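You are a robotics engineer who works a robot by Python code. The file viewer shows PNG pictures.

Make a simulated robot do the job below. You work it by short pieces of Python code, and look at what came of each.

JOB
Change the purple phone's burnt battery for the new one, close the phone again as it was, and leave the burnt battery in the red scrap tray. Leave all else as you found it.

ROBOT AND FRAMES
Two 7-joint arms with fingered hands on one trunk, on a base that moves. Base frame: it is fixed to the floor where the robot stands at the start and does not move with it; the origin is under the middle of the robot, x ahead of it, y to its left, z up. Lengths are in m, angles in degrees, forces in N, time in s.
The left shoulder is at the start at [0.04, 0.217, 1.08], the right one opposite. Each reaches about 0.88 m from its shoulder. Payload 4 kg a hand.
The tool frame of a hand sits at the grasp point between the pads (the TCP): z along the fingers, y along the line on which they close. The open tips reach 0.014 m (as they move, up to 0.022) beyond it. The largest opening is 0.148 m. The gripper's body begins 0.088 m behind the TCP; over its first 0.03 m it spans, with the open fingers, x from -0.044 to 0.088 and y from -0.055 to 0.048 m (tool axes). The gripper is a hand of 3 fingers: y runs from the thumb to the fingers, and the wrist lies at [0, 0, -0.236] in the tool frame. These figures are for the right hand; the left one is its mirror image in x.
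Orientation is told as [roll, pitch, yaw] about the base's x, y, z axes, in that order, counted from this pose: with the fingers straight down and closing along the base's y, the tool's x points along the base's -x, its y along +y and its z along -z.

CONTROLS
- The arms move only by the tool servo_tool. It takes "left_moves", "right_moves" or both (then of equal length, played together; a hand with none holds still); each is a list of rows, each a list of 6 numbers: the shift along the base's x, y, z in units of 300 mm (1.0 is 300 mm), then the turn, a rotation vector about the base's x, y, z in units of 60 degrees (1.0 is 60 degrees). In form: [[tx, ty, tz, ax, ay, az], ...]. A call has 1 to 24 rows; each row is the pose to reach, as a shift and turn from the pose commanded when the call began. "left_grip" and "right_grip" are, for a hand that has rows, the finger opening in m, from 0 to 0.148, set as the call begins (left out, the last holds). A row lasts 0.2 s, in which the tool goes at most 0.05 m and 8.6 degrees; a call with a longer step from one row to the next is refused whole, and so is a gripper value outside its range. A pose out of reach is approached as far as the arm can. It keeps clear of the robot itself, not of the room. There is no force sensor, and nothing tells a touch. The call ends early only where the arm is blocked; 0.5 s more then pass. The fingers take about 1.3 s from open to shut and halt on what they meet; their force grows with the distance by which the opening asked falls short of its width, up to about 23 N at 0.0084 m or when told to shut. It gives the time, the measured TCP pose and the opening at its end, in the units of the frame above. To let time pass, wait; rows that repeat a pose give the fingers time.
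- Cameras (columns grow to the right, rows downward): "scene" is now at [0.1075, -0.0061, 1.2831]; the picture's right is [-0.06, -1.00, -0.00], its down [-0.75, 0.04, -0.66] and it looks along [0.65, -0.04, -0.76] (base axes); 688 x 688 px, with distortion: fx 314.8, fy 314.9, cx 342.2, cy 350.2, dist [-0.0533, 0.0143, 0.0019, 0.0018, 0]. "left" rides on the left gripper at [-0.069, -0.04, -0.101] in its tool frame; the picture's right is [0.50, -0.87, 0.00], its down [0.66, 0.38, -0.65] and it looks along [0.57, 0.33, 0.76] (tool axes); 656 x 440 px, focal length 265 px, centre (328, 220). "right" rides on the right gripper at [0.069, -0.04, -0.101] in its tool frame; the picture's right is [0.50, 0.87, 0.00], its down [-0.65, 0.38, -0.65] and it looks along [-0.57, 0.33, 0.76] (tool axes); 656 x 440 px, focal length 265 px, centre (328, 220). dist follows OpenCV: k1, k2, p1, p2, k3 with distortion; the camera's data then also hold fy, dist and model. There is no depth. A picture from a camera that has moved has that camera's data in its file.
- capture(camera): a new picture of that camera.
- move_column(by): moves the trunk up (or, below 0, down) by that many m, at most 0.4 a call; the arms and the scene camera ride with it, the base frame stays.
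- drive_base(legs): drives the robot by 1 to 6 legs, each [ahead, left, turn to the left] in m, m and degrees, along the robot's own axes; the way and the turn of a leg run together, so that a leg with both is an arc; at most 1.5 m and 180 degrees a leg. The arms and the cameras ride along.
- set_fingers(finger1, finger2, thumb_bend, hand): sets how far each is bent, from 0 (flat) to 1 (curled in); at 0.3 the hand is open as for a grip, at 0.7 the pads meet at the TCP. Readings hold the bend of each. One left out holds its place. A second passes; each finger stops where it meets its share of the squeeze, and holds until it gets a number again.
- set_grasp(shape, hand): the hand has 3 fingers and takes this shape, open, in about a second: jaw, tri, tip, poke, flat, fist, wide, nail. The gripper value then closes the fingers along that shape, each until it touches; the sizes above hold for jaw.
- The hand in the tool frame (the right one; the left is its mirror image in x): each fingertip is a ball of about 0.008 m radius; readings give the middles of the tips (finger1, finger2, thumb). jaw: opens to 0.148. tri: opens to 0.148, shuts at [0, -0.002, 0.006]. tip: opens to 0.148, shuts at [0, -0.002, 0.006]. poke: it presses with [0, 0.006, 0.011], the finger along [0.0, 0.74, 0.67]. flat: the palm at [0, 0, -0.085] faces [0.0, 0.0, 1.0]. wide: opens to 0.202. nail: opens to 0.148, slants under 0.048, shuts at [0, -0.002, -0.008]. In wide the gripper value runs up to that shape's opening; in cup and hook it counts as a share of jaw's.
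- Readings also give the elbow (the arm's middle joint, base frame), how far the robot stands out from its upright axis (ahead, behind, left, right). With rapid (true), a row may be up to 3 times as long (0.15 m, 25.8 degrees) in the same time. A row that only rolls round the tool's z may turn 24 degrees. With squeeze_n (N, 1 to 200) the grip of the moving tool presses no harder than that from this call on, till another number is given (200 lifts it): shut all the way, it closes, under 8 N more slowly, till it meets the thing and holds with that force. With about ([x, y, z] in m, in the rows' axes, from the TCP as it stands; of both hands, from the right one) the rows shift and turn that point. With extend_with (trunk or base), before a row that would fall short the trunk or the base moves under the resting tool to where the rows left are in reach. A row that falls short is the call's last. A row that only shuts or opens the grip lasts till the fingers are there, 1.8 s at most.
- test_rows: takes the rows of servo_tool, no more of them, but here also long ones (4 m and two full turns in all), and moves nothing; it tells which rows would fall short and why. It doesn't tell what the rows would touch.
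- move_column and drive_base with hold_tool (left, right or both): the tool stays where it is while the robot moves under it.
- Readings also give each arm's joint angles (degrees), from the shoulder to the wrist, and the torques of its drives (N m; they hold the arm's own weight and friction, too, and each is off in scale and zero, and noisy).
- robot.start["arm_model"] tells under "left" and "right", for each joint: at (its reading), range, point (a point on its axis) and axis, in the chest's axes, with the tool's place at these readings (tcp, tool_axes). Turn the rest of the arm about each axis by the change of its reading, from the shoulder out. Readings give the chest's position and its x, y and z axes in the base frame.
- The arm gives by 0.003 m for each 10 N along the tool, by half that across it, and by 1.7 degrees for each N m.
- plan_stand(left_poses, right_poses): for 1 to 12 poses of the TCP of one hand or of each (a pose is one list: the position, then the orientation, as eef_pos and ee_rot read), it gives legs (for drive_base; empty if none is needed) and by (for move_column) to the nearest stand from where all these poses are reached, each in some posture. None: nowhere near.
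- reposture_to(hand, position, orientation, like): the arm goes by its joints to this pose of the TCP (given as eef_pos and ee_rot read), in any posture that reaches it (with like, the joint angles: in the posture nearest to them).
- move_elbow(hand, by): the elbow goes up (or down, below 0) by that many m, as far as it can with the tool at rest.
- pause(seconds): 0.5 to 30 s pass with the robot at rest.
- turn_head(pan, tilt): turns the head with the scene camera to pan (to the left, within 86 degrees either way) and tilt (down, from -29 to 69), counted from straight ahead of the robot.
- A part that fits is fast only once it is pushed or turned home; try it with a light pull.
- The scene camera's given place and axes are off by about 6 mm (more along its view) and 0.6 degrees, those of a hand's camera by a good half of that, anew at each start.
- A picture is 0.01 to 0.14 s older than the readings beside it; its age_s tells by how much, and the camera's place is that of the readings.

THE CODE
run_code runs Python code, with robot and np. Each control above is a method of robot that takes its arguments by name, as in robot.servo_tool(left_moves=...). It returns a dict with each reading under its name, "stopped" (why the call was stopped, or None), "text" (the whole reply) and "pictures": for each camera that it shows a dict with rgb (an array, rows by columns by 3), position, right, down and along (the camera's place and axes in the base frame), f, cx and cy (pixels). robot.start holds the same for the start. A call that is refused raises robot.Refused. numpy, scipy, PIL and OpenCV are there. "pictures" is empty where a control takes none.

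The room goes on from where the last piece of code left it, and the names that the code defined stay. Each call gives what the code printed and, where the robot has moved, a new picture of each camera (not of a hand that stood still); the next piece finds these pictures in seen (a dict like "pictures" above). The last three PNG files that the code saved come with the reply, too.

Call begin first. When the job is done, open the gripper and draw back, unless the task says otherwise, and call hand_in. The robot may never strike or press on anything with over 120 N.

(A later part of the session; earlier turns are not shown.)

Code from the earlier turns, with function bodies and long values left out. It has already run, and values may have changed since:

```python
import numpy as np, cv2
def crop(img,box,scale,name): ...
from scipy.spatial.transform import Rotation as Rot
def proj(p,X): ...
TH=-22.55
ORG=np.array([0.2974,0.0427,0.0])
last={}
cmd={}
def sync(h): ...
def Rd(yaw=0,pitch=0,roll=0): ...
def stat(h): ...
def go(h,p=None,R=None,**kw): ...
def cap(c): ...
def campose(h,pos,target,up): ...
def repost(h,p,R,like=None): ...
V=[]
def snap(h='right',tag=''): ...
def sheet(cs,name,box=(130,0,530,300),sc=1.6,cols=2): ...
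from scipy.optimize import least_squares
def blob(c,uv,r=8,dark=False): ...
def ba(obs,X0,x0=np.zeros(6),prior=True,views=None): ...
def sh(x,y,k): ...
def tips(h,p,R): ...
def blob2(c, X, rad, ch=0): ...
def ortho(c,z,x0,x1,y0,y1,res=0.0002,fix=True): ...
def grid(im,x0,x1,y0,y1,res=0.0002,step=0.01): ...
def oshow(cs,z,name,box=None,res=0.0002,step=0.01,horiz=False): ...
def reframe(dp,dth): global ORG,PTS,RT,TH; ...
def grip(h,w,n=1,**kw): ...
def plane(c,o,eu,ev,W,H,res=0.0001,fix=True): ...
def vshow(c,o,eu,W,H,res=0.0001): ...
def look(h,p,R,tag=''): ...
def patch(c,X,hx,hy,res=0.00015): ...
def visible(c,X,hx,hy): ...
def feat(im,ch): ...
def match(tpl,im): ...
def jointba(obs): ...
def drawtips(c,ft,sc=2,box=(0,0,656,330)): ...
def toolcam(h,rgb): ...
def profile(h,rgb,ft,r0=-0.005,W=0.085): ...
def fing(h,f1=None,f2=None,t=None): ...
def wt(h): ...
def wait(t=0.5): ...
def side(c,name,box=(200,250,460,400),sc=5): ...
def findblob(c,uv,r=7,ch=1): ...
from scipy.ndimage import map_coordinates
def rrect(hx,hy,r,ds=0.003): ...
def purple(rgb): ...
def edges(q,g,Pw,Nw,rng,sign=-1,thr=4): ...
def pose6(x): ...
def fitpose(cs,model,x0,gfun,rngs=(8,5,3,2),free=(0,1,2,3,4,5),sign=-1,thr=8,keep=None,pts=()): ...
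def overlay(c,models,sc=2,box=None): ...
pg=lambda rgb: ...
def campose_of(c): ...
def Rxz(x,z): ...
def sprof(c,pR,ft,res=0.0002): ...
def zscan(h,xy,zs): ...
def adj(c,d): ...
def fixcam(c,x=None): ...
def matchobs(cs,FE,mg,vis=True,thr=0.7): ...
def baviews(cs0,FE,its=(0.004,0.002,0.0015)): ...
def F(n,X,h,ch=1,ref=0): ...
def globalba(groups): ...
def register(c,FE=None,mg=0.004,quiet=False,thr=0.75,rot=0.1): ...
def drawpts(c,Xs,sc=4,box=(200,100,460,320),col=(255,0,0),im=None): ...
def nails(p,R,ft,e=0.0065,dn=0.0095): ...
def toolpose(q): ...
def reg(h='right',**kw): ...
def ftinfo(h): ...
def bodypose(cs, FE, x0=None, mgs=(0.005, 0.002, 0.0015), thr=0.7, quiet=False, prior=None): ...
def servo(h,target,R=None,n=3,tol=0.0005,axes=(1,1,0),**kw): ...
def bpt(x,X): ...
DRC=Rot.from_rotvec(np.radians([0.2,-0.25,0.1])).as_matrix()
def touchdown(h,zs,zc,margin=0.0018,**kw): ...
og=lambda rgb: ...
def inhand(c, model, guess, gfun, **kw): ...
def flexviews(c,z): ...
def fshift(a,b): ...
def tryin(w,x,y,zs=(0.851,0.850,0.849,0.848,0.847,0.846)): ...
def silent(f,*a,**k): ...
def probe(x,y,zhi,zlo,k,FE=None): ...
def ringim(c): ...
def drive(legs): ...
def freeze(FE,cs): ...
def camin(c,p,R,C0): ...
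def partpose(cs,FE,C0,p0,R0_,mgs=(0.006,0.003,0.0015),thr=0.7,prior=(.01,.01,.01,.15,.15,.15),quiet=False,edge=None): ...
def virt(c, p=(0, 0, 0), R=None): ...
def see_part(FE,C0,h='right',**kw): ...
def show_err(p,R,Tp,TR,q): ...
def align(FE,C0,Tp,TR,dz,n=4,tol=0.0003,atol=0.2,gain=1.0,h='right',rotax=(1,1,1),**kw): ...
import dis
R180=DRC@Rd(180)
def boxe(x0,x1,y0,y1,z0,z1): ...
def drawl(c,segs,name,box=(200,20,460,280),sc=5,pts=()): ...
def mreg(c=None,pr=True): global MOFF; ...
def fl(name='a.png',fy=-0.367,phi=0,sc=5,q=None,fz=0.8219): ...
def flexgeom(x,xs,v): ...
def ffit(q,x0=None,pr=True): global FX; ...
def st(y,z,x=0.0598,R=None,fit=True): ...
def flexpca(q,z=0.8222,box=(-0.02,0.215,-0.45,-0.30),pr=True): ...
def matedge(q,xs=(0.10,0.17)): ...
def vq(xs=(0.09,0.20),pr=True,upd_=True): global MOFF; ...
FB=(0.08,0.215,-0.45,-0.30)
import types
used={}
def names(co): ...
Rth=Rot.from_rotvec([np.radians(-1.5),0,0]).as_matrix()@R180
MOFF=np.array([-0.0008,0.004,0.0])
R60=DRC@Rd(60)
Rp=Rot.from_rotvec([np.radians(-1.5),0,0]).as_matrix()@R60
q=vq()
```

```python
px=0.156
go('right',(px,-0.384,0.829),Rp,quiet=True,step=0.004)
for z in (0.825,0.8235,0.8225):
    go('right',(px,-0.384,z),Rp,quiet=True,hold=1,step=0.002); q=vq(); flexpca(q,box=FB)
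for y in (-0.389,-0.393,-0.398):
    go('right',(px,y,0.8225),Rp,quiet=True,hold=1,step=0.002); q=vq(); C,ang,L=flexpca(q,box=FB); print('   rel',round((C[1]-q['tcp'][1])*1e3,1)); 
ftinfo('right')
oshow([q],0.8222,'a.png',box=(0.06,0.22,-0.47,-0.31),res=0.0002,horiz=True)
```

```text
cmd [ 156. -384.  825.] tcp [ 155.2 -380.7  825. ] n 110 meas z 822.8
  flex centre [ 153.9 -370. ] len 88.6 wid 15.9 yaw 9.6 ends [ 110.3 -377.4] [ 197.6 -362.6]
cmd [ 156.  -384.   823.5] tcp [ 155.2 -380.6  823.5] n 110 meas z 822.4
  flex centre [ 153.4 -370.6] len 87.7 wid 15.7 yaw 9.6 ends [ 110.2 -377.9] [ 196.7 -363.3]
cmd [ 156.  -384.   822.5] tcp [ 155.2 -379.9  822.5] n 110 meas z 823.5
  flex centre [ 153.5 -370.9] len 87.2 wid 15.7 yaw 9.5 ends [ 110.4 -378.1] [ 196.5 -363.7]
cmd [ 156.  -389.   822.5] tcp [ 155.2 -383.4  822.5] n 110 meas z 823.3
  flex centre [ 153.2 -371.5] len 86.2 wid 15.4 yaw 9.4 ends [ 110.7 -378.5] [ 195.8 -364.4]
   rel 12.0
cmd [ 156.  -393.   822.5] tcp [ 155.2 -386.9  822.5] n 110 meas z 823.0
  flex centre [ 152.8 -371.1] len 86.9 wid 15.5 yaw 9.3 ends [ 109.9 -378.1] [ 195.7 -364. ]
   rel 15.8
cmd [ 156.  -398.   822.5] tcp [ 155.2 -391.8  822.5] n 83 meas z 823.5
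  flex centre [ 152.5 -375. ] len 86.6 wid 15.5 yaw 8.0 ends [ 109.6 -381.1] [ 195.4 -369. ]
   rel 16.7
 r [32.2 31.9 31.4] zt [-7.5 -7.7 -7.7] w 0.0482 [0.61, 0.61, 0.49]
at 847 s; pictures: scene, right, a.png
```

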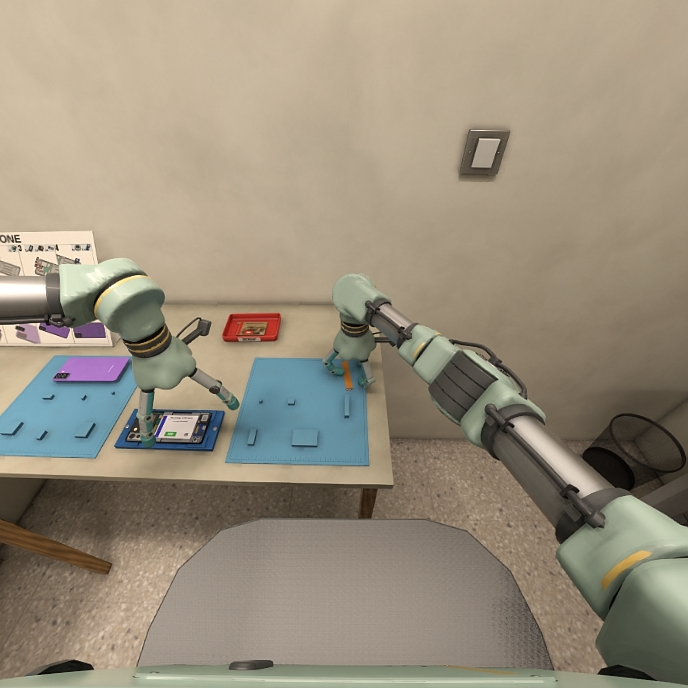

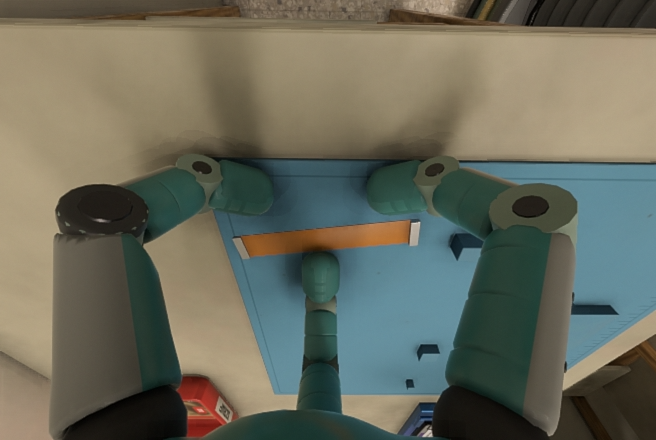

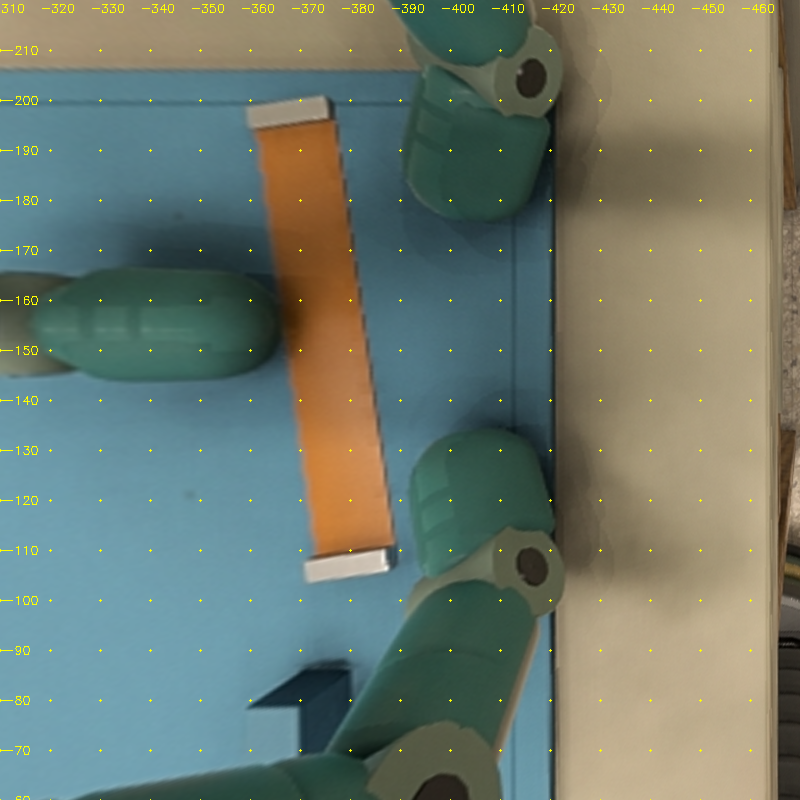

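```python
MOFF[2]=0.001
for y in (-0.403,-0.408,-0.413,-0.418,-0.423):
    go('right',(px,y,0.8225),Rp,quiet=True,hold=1,step=0.002); q=vq(); C,ang,L=flexpca(q,box=FB); rl=(C[1]-q['tcp'][1])*1e3; print('   rel',round(rl,1))
    if rl>19.8 or ang<0.5: break
oshow([q],0.8222,'a.png',box=(0.06,0.22,-0.47,-0.31),res=0.0002,horiz=True)
```

```text
cmd [ 156.  -403.   822.5] tcp [ 155.2 -398.   823.5] n 83 meas z 824.5
  flex centre [ 153.3 -379.2] len 87.4 wid 15.7 yaw 6.4 ends [ 109.9 -384.1] [ 196.7 -374.3]
   rel 18.9
cmd [ 156.  -408.   822.5] tcp [ 155.2 -404.   823.5] n 78 meas z 823.0
  flex centre [ 154.1 -384.7] len 88.1 wid 15.8 yaw 4.0 ends [ 110.2 -387.8] [ 198.1 -381.7]
   rel 19.3
cmd [ 156.  -413.   822.5] tcp [ 155.2 -407.9  823.5] n 44 meas z 823.0
  flex centre [ 154.8 -388.8] len 87.4 wid 15.8 yaw 3.1 ends [ 111.1 -391.2] [ 198.4 -386.4]
   rel 19.1
cmd [ 156.  -418.   822.5] tcp [ 155.2 -413.9  823.5] n 43 meas z 823.6
  flex centre [ 155.  -394.8] len 87.6 wid 15.6 yaw 0.8 ends [ 111.2 -395.4] [ 198.8 -394.1]
   rel 19.1
cmd [ 156.  -423.   822.5] tcp [ 155.2 -418.4  823.5] n 46 meas z 825.2
  flex centre [ 155.3 -399.5] len 87.6 wid 15.8 yaw 0.9 ends [ 111.5 -400.2] [ 199.1 -398.9]
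   rel 18.9
at 852 s; pictures: scene, right, a.png
```

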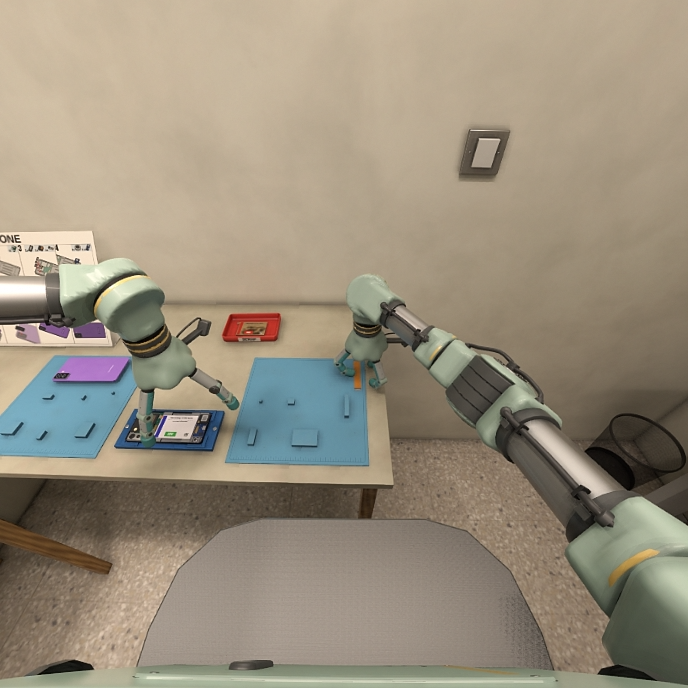

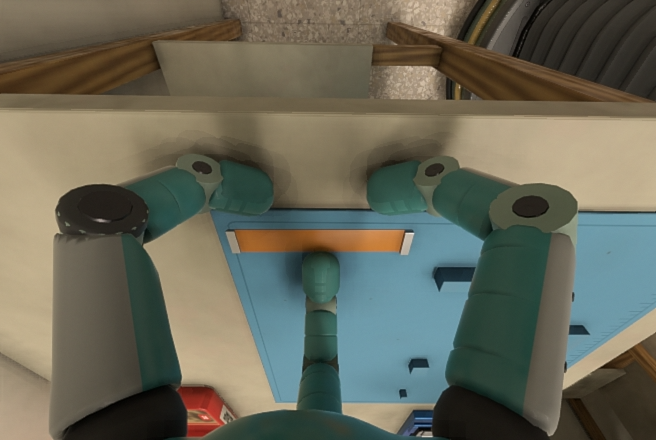

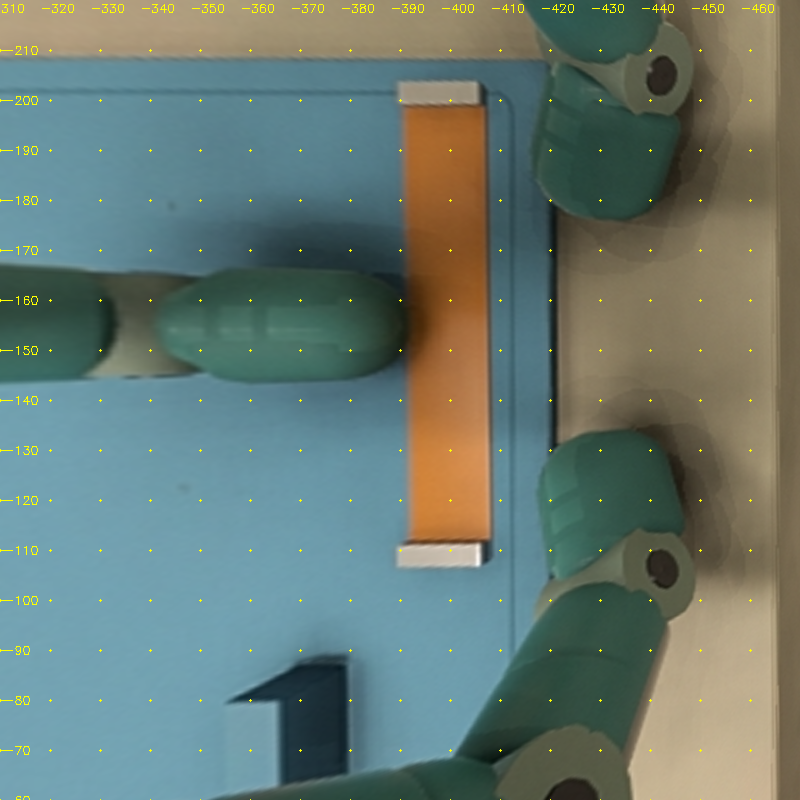

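```python
qref=fixcam(q); qref['fixed']=True
oshow([q],0.8217,'a.png',box=(-0.1,0.26,-0.48,-0.09),res=0.0004,step=0.02)
def chroma(rgb):
    f=rgb.astype(float); return (f[...,0]-f[...,2])/(f.sum(2)+10)*200
def lsearch(qq,g,P,Nw,T,rng,thr):
    uv=proj(qq,P); t=proj(qq,P+T*0.001)-uv; t/=np.linalg.norm(t,axis=1)[:,None]; nn=np.stack([-t[:,1],t[:,0]],1)
    nn*=np.sign((nn*(proj(qq,P+Nw*0.001)-uv)).sum(1))[:,None]; ss=np.arange(-rng-1,rng+1.01,0.25); out=[]
    for k in range(len(P)):
        pts=uv[k]+ss[:,None]*nn[k]
        if pts.min()<3 or pts[:,0].max()>652 or pts[:,1].max()>436: continue
        vv=np.mean([map_coordinates(g,[(pts+a*t[k])[:,1],(pts+a*t[k])[:,0]],order=1) for a in(-1.5,0,1.5)],0); d=vv[8:]-vv[:-8]; i=np.argmax(d)
        if d[i]<thr or i in(0,len(d)-1): continue
        w=np.clip(d-0.6*d[i],0,None); out.append((k,uv[k]+(ss[4:-4]*w).sum()/w.sum()*nn[k],nn[k]))
    return out
def backp(qq,uv,z):
    d=qq['along']+qq['right']*(uv[0]-qq['cx'])/qq['f']+qq['down']*(uv[1]-qq['cy'])/qq['f']; return qq['position']+d*(z-qq['position'][2])/d[2]
LINES=[]
g_=chroma(qref['rgb'])
for nm,P0,P1,Nw in (('far',(0.2085,-0.385,0.8217),(0.2085,-0.14,0.8217),(1,0,0)),('side',(-0.035,-0.420,0.8205),(0.02,-0.4205,0.8205),(0,-1,0)),('left',(0.01,-0.122,0.8217),(0.2,-0.122,0.8217),(0,1,0))):
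    P=np.linspace(P0,P1,30); T=(P[-1]-P[0])/np.linalg.norm(P[-1]-P[0]); Nw=np.array(Nw,float)
    o_=lsearch(qref,g_,P,Nw,T,6,12); X=np.array([backp(qref,uv,P0[2]) for _,uv,_ in o_]); print(nm,len(X),np.round((X@Nw)*1e3,1))
    LINES.append([nm,X,Nw,T])
```

```text
far 30 [208.5 208.6 208.6 208.6 208.6 208.7 208.7 208.8 208.8 208.9 208.9 208.9 208.9 209.  209.  209.1 209.1 209.2 209.2 209.2 209.3 209.3 209.3 209.4
 209.4 209.5 209.5 209.5 209.6 209.4]
side 15 [419.7 419.7 419.7 419.7 419.7 419.6 419.6 419.6 419.6 419.6 419.6 419.5 419.5 419.5 419.5]
left 23 [-132.4 -132.2 -132.  -131.9 -132.2 -132.1 -132.2 -132.4 -132.4 -132.3 -132.6 -132.4 -132.4 -132.3 -132.1 -132.  -132.2 -132.2 -100.8 -107.2 -131.7
 -131.6 -131.6]
at 852 s; pictures: a.png
```

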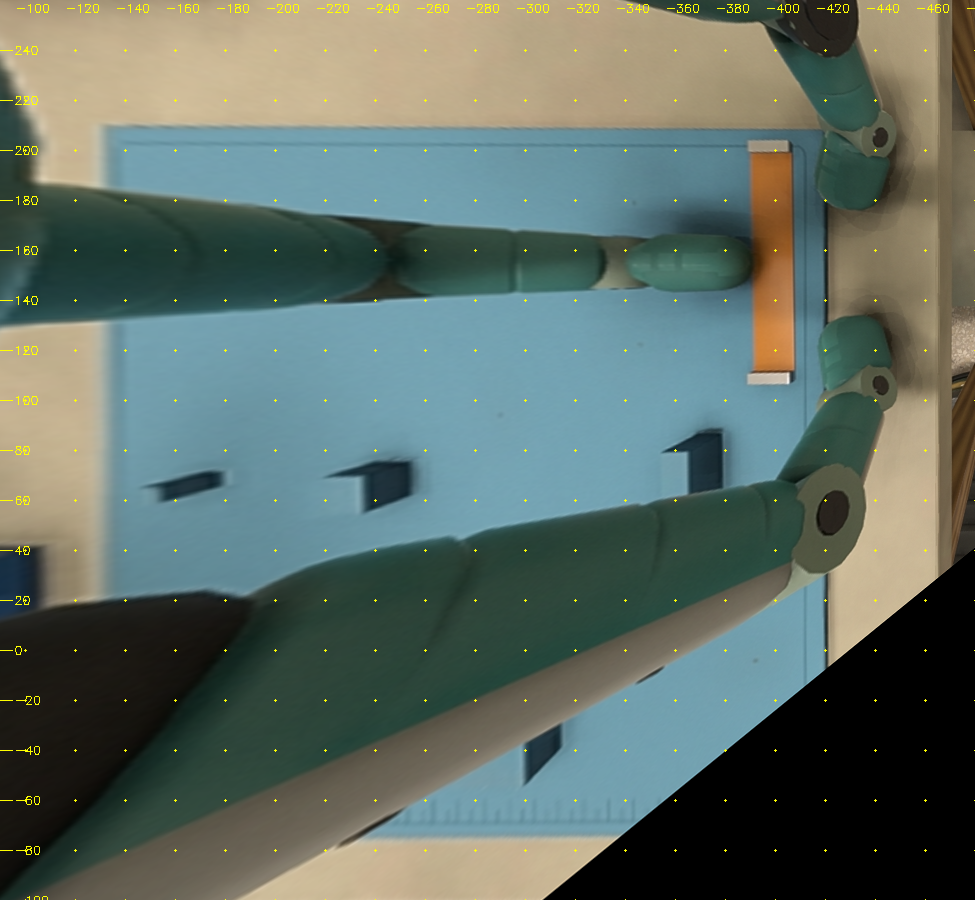

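```python
P=np.linspace((-0.0745,-0.33,0.8217),(-0.0745,-0.262,0.8217),15); T=np.array([0,1.,0]); Nw=np.array([-1.,0,0])
o_=lsearch(qref,g_,P,Nw,T,5,12); X=np.array([backp(qref,uv,0.8217) for _,uv,_ in o_]); LINES.append(['near',X,Nw,T])
for Ln in LINES:
    X=Ln[1]; s_=X@Ln[3]; n_=X@Ln[2]; ok=np.abs(n_-np.median(n_))<0.0015; pf=np.polyfit(s_[ok],n_[ok],1)
    Ln[1]=(X+np.outer(np.polyval(pf,s_)-n_,Ln[2]))[ok]; print(Ln[0],ok.sum(),np.round(np.degrees(pf[0]),2))
def lreg(c=None,pr=True):
    global MOFF
    c=snap('right','far') if c is None else c
    v=virt(c,cmd['right'][0]+MOFF,cmd['right'][1]); d=np.zeros(6); g=chroma(c['rgb'])
    for rng in(7,3):
        qq=adj(v,d); E=[(X,lsearch(qq,g,X,Nw,T,rng,12)) for _,X,Nw,T in LINES]
        Pp=np.array([X[k] for X,o in E for k,_,_ in o]); UV=np.array([uv for X,o in E for _,uv,_ in o]); NN=np.array([n for X,o in E for _,_,n in o])
        def f(z): return np.r_[((proj(adj(v,z),Pp)-UV)*NN).sum(1)/0.3,z/np.r_[[0.003]*3,[np.radians(0.2)]*3]]
        d=least_squares(f,d,x_scale=0.001,loss='cauchy',f_scale=1.5).x
    q=adj(v,d); q['tcp'],q['R']=toolpose(q)
    if pr: print('cmd',np.round(cmd['right'][0]*1e3,1),'lreg',np.round(q['tcp']*1e3,1),np.round(np.degrees(Rot.from_matrix(q['R']@cmd['right'][1].T).as_rotvec()),2),[len(o) for _,o in E],'med %.2f'%(np.median(np.abs(f(d)[:-6]))*0.3))
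    return q
for y in (-0.428,-0.433,-0.437,-0.4395):
    go('right',(px,y,0.8225),Rp,quiet=True,hold=1,step=0.002); q=lreg(); C,ang,L=flexpca(q,box=FB); rl=(C[1]-q['tcp'][1])*1e3; print('   rel',round(rl,1))
    if rl>20.3 or abs(ang)>3 or C[1]<-0.4157: break
oshow([q],0.8222,'a.png',box=(0.06,0.22,-0.47,-0.31),res=0.0002,horiz=True)
```

```text
far 30 0.25
side 15 -0.43
left 21 0.17
near 15 0.57
cmd [ 156.  -428.   822.5] lreg [ 155.1 -424.4  823. ] [-0.11  0.04 -0.03] [30, 15, 21, 15] med 0.03
  flex centre [ 155.3 -404.9] len 87.5 wid 15.8 yaw 0.4 ends [ 111.6 -405.2] [ 199.  -404.6]
   rel 19.6
cmd [ 156.  -433.   822.5] lreg [ 155.2 -428.9  824.1] [-0.04 -0.04 -0.03] [30, 15, 21, 15] med 0.04
  flex centre [ 155.2 -409.8] len 87.7 wid 15.6 yaw 0.7 ends [ 111.4 -410.3] [ 199.  -409.3]
   rel 19.1
cmd [ 156.  -437.   822.5] lreg [ 154.5 -431.3  823. ] [ 0.04 -0.   -0.06] [30, 15, 21, 15] med 0.02
  flex centre [ 155.3 -412.4] len 87.6 wid 17.0 yaw 0.9 ends [ 111.5 -413.1] [ 199.1 -411.8]
   rel 18.9
cmd [ 156.  -439.5  822.5] lreg [ 155.3 -434.   823.4] [ 0.02 -0.08  0.01] [30, 15, 21, 15] med 0.04
  flex centre [ 155.1 -414.8] len 88.0 wid 17.0 yaw 0.8 ends [ 111.1 -415.4] [ 199.1 -414.3]
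   rel 19.2
at 856 s; pictures: scene, right, a.png
```

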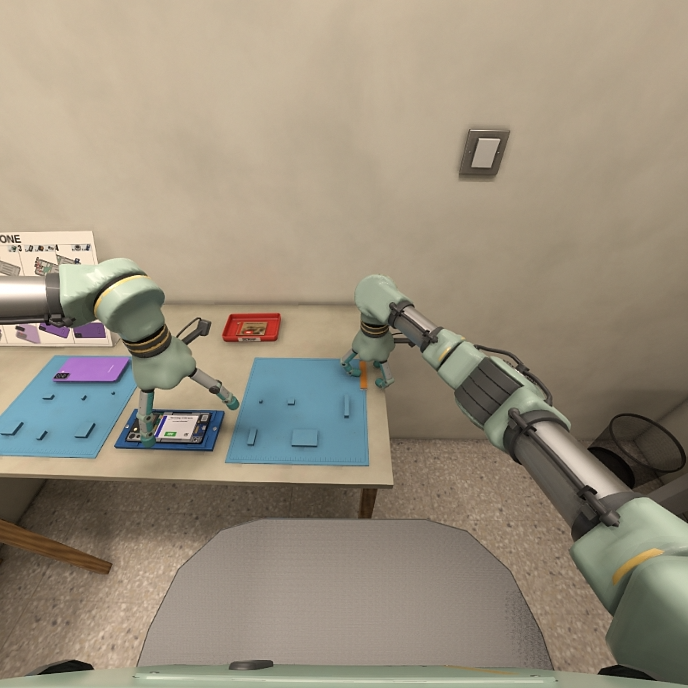

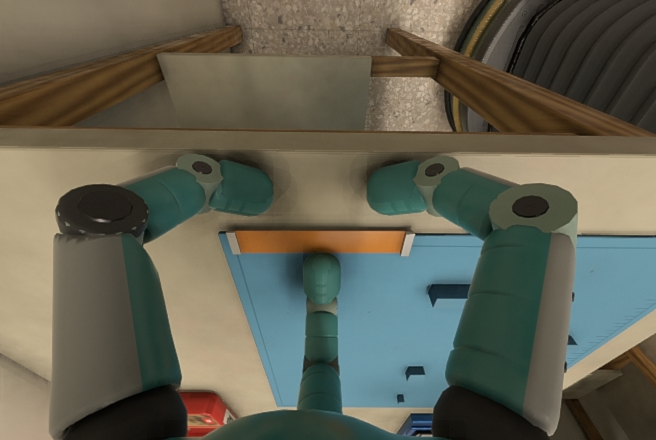

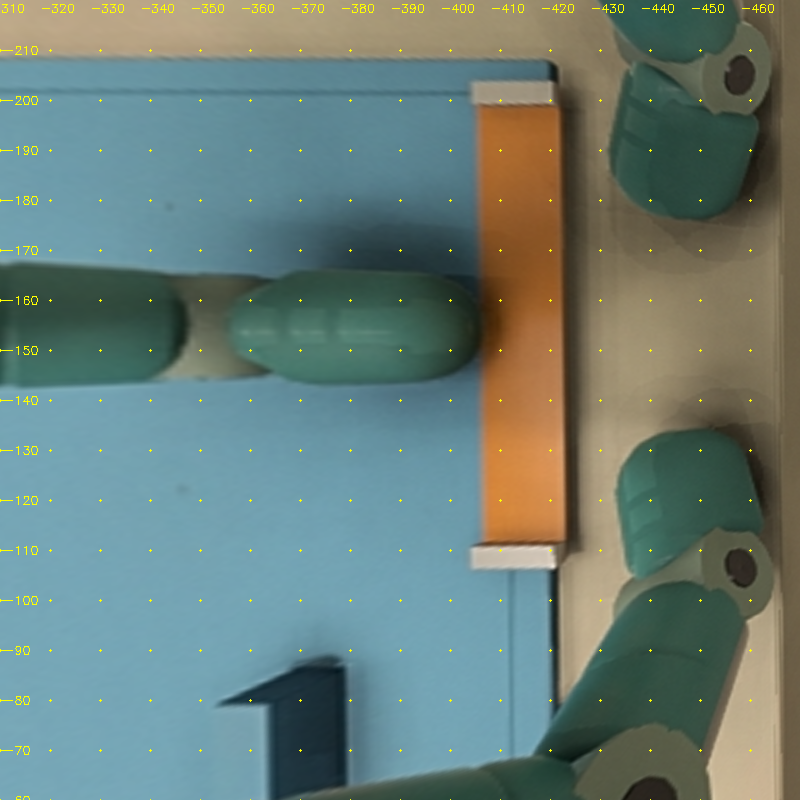

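```python
go('right',(px,-0.4415,0.8225),Rp,quiet=True,hold=1,step=0.001); q=lreg(); C,ang,L=flexpca(q,box=FB)
oshow([q],0.8222,'b.png',box=(0.09,0.22,-0.45,-0.39),res=0.00012,horiz=True)
go('right',(px,-0.4405,0.830),Rp,quiet=True,step=0.002)
Rl=Rot.from_rotvec([np.radians(4.5),np.radians(-0.3),0]).as_matrix()@R60     # the two tips on the -y side lower
go('right',(px,-0.424,0.834),Rl,quiet=True,hold=2,step=0.004); q=lreg(); flexpca(q,box=FB)
FT0=np.array([[0.0274,0.0158,-0.008],[-0.0274,0.0158,-0.008],[0,-0.0316,-0.008]])
print(np.round(nails(q['tcp'],q['R'],FT0,0.0054,0.0093)*1e3,1)); print(np.round((q['tcp']+FT0@q['R'].T)*1e3,1))
crop(q['rgb'],(180,130,480,300),4.5,'a.png')
```

```text
cmd [ 156.  -441.5  822.5] lreg [ 154.6 -435.7  823.2] [ 0.19 -0.03 -0.01] [30, 14, 21, 15] med 0.02
  flex centre [ 155.4 -417.5] len 87.6 wid 17.0 yaw 0.8 ends [ 111.6 -418.1] [ 199.1 -416.9]
cmd [ 156. -424.  834.] lreg [ 154.2 -420.5  832.2] [-0.49  0.2  -0.01] [30, 15, 21, 13] med 0.04
  flex centre [ 154.  -418.4] len 63.4 wid 16.5 yaw 0.9 ends [ 122.3 -418.9] [ 185.7 -417.9]
[[ 131.5 -433.5  829.8]
 [ 154.2 -394.2  832.8]
 [ 176.9 -433.4  830.1]]
[[ 126.8 -436.9  838.8]
 [ 154.1 -389.5  842.5]
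 [ 181.5 -436.8  839.2]]
at 860 s; pictures: scene, right, b.png, a.png
```

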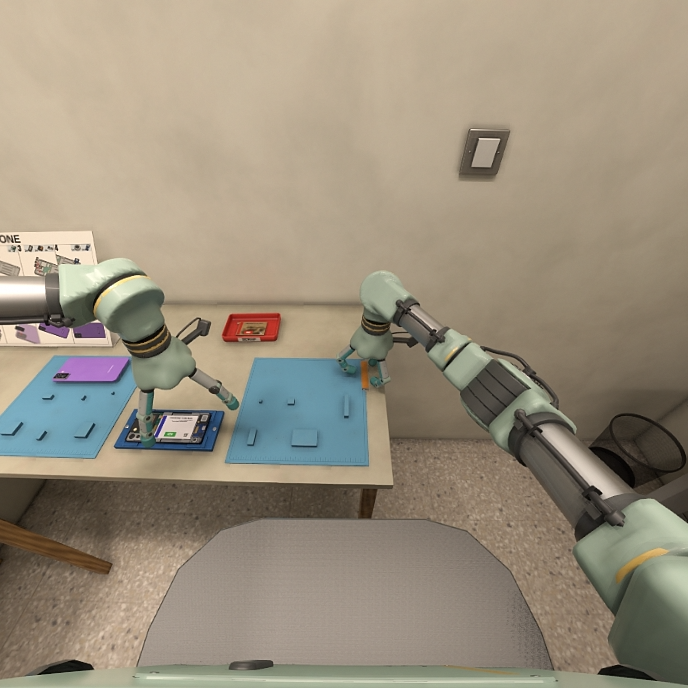

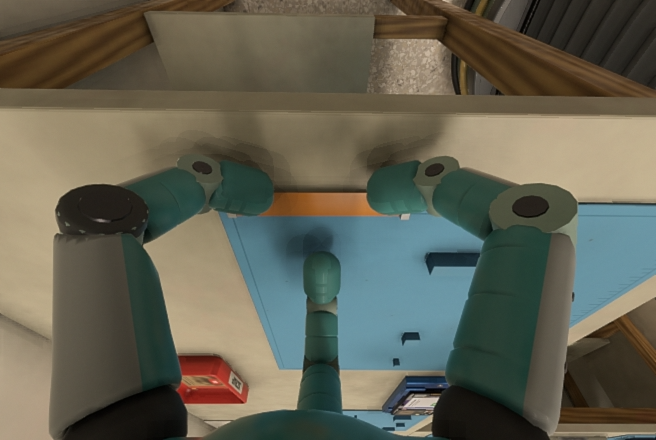

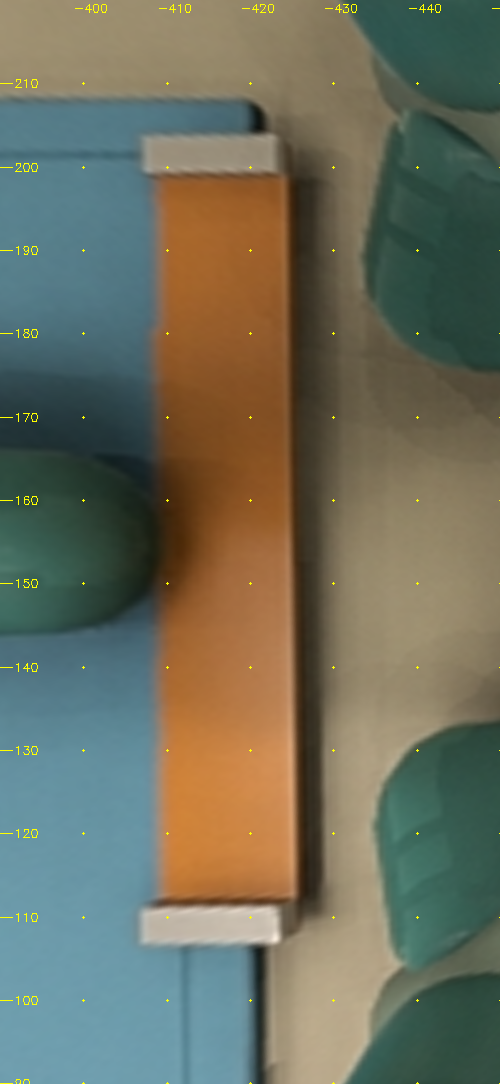

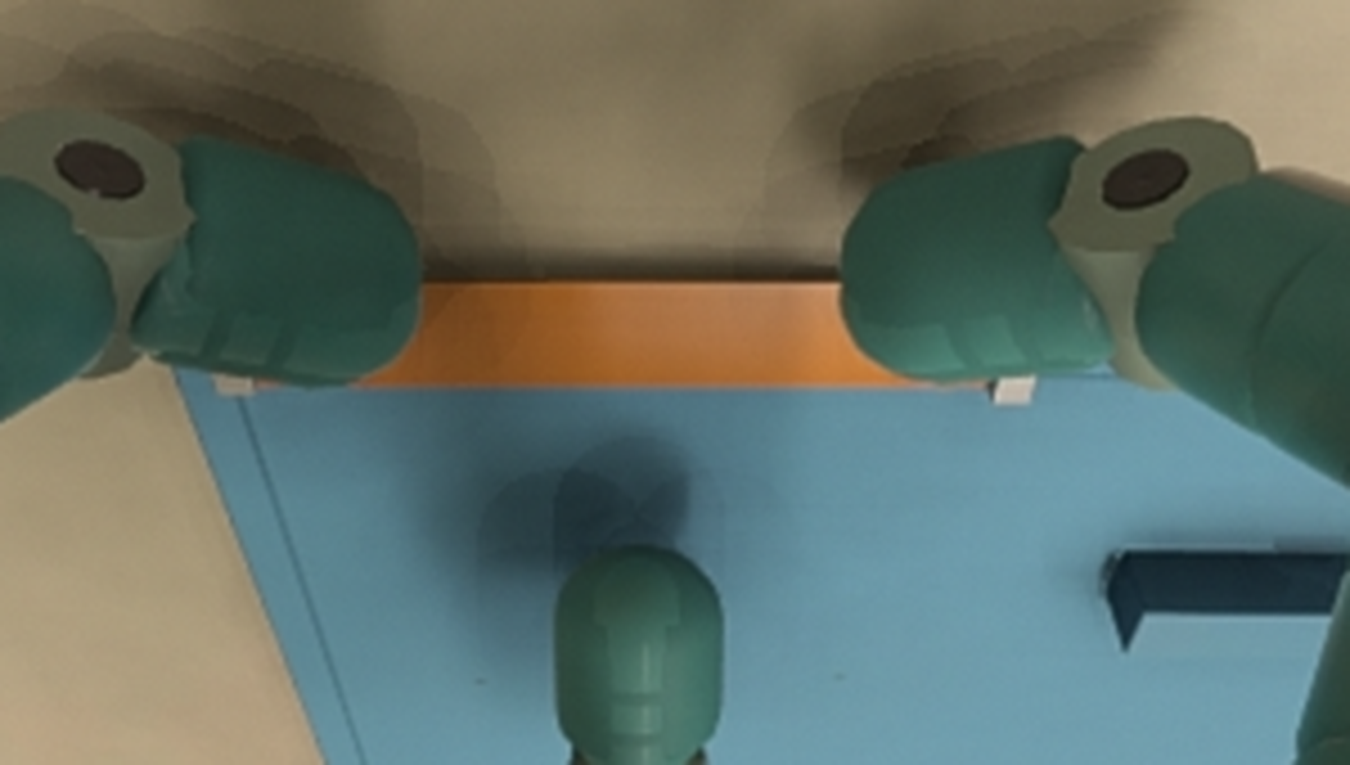

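```python
def orange(rgb):
    f=rgb.astype(float); return np.clip(((f[...,0]-f[...,2])/(f[...,0]+f[...,2]+10)-0.22)/0.2,0,1)
def prof(q,cols=(295,350),rows=(150,262),pr=True):
    o=orange(q['rgb']); res=[]
    for c0,c1 in ((cols[0],cols[0]+10),(cols[1]-10,cols[1])):
        v=o[rows[0]:rows[1],c0:c1].mean(1); idx=np.nonzero(v>0.5)[0]
        if len(idx)<2: print('  no orange'); return None
        a,b=idx[0],idx[-1]; va=a-(v[a]-0.5)/(v[a]-v[a-1]+1e-9); vb=b+(v[b]-0.5)/(v[b]-v[b+1]+1e-9); u=(c0+c1-1)/2
        foot=backp(q,(u,rows[0]+vb),0.8224); A=backp(q,(u,rows[0]+va),0.8224); d=q['position']-A; d/=np.linalg.norm(d)
        w=(A-foot)[1:]; dd=d[1:]; a2=dd@dd; b2=w@dd; c2=w@w-0.0160**2; disc=b2*b2-a2*c2
        t=(-b2+np.sqrt(max(disc,0)))/a2; top=A+d*t
        res.append([foot[0],foot[1],top[1],top[2]-0.8224,np.degrees(np.arctan2(top[2]-0.8224,foot[1]-top[1])),np.linalg.norm(w)])
    res=np.array(res); m=res.mean(0); nl=nails(q['tcp'],q['R'],FT0,0.0054,0.0093)[[0,2]].mean(0)+[0,0.0037,0]
    if pr: print('   foot y %.1f (yaw %.1f) top y %.1f h %.1f phi %.1f app %.1f | nail corner y %.1f h %.1f'%(m[1]*1e3,np.degrees((res[1,1]-res[0,1])/(res[1,0]-res[0,0])),m[2]*1e3,m[3]*1e3,m[4],m[5]*1e3,nl[1]*1e3,(nl[2]-0.8217)*1e3))
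    return m,nl
def mv(y,z,step=0.002,R_=None):
    go('right',(px,y,z),Rl if R_ is None else R_,quiet=True,hold=1,step=step); q=lreg(); prof(q); return q
prof(q)
for z in (0.828,0.825,0.8235,0.8225,0.8215): q=mv(-0.4235,z,0.003)
ftinfo('right'); crop(q['rgb'],(180,130,480,300),4.5,'a.png')
```

```text
foot y -410.6 (yaw 1.1) top y -426.6 h -0.5 phi -1.8 app 16.4 | nail corner y -429.8 h 8.2
cmd [ 156.  -423.5  828. ] lreg [ 155.  -419.6  826.6] [-0.53  0.26 -0.01] [30, 15, 21, 15] med 0.02
   foot y -410.9 (yaw 1.1) top y -426.9 h -0.2 phi -0.6 app 16.1 | nail corner y -428.8 h 2.6
cmd [ 156.  -423.5  825. ] lreg [ 154.7 -419.4  824. ] [-0.5   0.21 -0.  ] [30, 15, 21, 15] med 0.03
   foot y -410.5 (yaw 1.2) top y -426.5 h -0.5 phi -1.8 app 16.4 | nail corner y -428.7 h 0.0
cmd [ 156.  -423.5  823.5] lreg [ 155.  -419.9  822.7] [-0.55  0.17 -0.01] [30, 15, 21, 15] med 0.03
   foot y -410.1 (yaw 1.1) top y -426.1 h -1.0 phi -3.7 app 16.9 | nail corner y -429.2 h -1.3
cmd [ 156.  -423.5  822.5] lreg [ 154.7 -420.3  821.2] [-0.54  0.23 -0.02] [30, 14, 21, 15] med 0.02
   foot y -410.6 (yaw 1.1) top y -426.6 h -0.4 phi -1.6 app 16.4 | nail corner y -429.6 h -2.7
cmd [ 156.  -423.5  821.5] lreg [ 155.  -421.2  821.2] [-0.6   0.19 -0.03] [30, 15, 21, 15] med 0.03
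   foot y -410.4 (yaw -0.5) top y -426.4 h -0.5 phi -1.6 app 16.4 | nail corner y -430.4 h -2.7
 r [31.6 31.4 31.4] zt [-7.7 -7.6 -7.7] w 0.0486 [0.61, 0.61, 0.49]
at 863 s; pictures: scene, right, a.png
```

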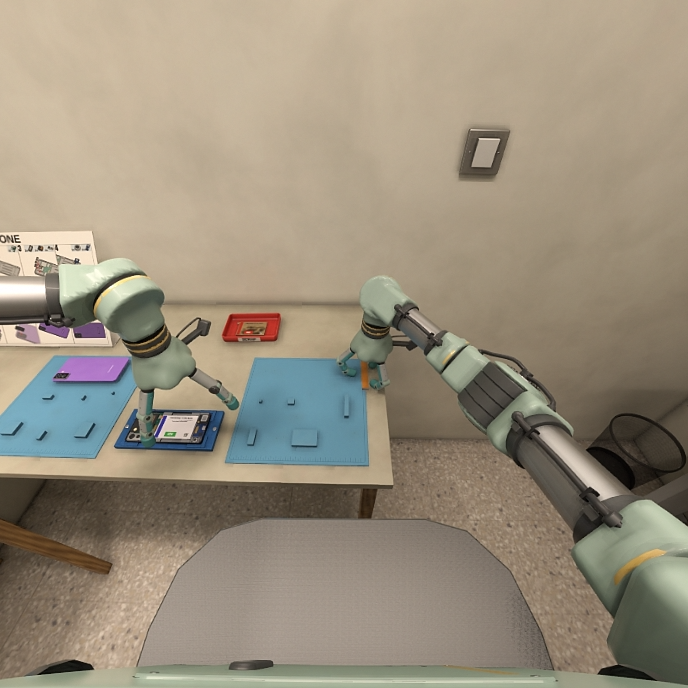

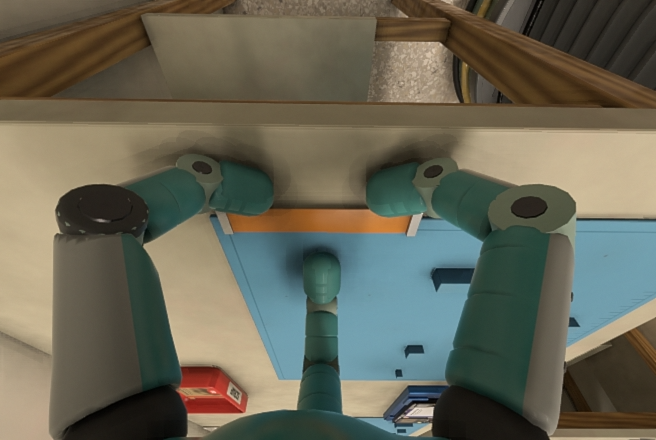

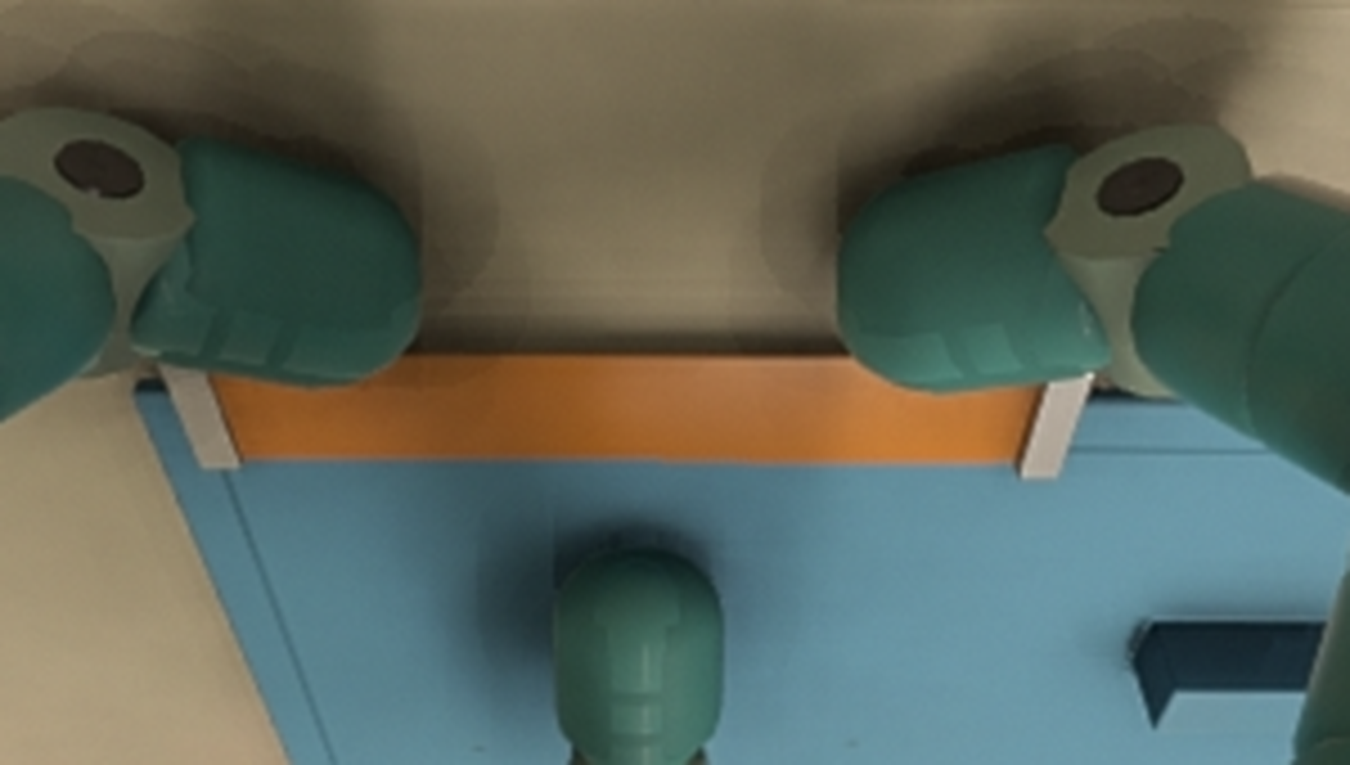

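```python
for y in (-0.4215,-0.4195,-0.4182): q=mv(y,0.8226,0.001)
crop(q['rgb'],(180,130,480,300),4.5,'a.png')
```

```text
cmd [ 156.  -421.5  822.6] lreg [ 155.1 -418.5  822. ] [-0.55  0.25  0.02] [30, 14, 21, 15] med 0.02
   foot y -410.2 (yaw 1.1) top y -426.2 h -0.8 phi -3.0 app 16.7 | nail corner y -427.8 h -2.0
cmd [ 156.  -419.5  822.6] lreg [ 155.4 -417.2  821.7] [-0.63  0.23 -0.04] [30, 13, 21, 15] med 0.04
   foot y -410.6 (yaw 1.2) top y -426.6 h -0.4 phi -1.4 app 16.3 | nail corner y -426.5 h -2.2
cmd [ 156.  -418.2  822.6] lreg [ 155.4 -416.2  821.5] [-0.59  0.23 -0.02] [30, 12, 21, 15] med 0.03
   foot y -410.6 (yaw 1.2) top y -426.6 h -0.2 phi -0.8 app 16.2 | nail corner y -425.5 h -2.5
at 866 s; pictures: scene, right, a.png
```

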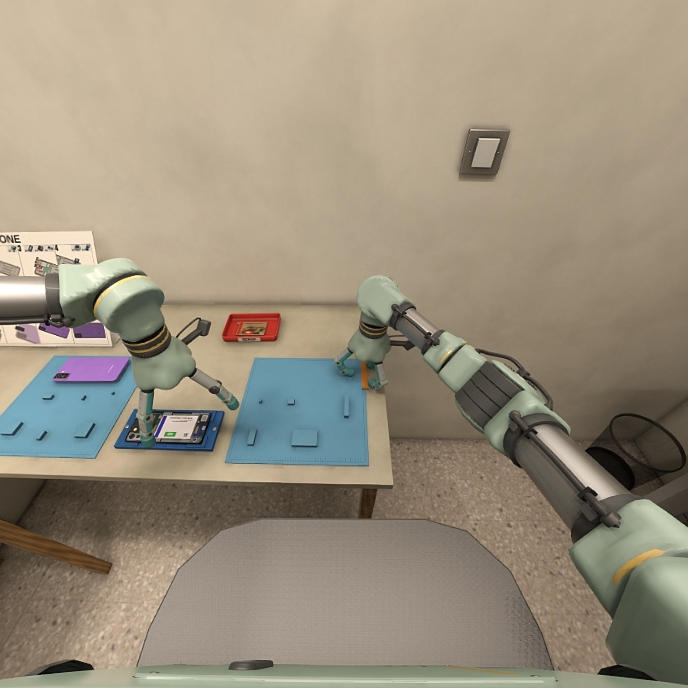

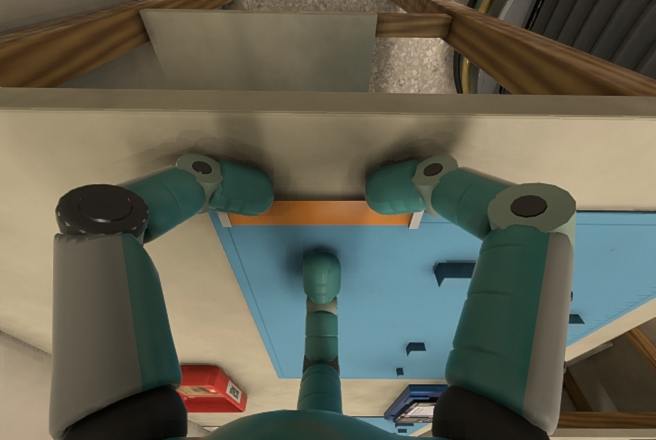

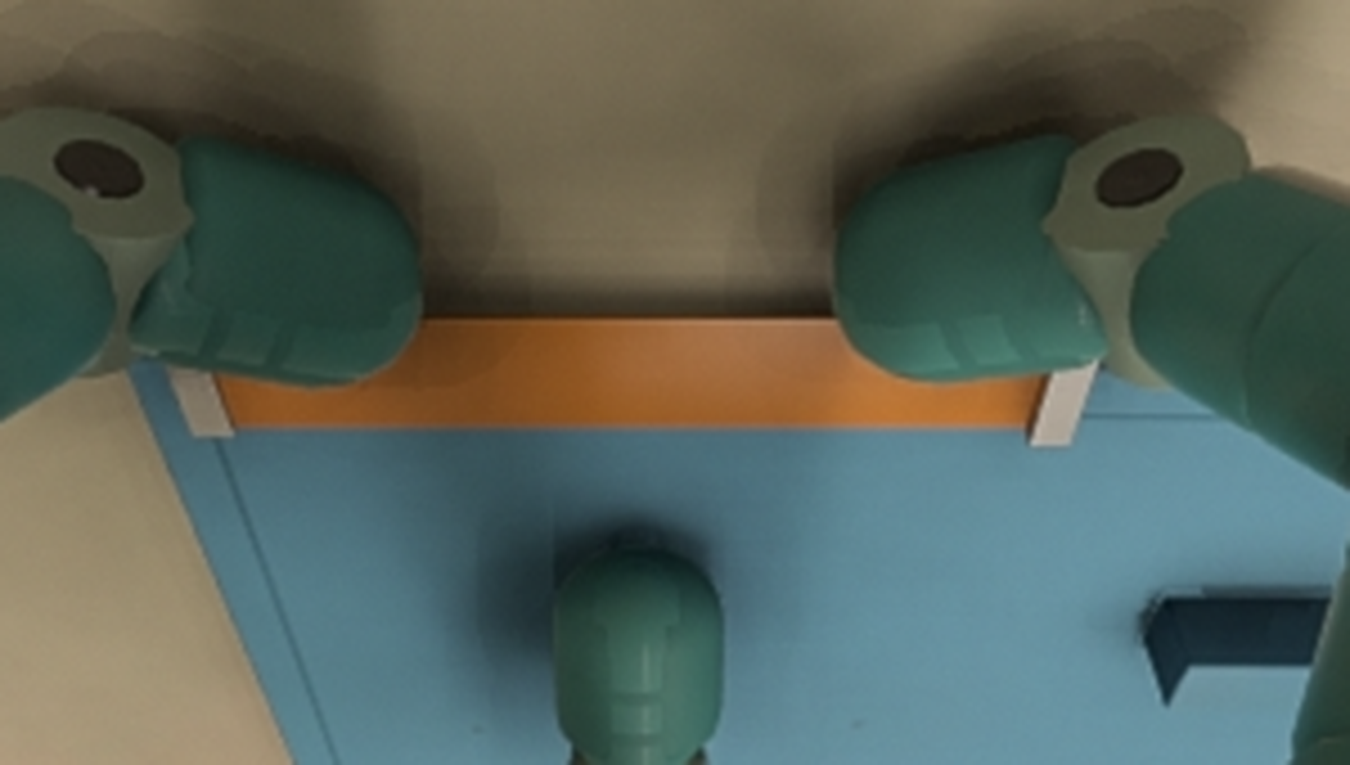

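```python
for y,z in ((-0.417,0.823),(-0.416,0.8235),(-0.415,0.824)): q=mv(y,z,0.001)
crop(q['rgb'],(180,130,480,300),4.5,'a.png')
```

```text
cmd [ 156. -417.  823.] lreg [ 155.1 -414.8  821.9] [-0.57  0.2   0.01] [30, 12, 21, 15] med 0.03
   foot y -409.5 (yaw 1.3) top y -425.3 h -2.4 phi -8.5 app 17.8 | nail corner y -424.1 h -2.0
cmd [ 156.  -416.   823.5] lreg [ 156.  -413.9  821.9] [-0.55  0.24 -0.02] [30, 11, 21, 15] med 0.03
   foot y -408.3 (yaw 2.3) top y -424.1 h -2.7 phi -9.6 app 18.0 | nail corner y -423.2 h -2.0
cmd [ 156. -415.  824.] lreg [ 155.7 -411.8  822.3] [-0.56  0.2  -0.02] [30, 10, 21, 15] med 0.03
   foot y -407.1 (yaw -0.7) top y -423.1 h -0.5 phi -1.7 app 16.4 | nail corner y -421.1 h -1.6
at 868 s; pictures: scene, right, a.png
```

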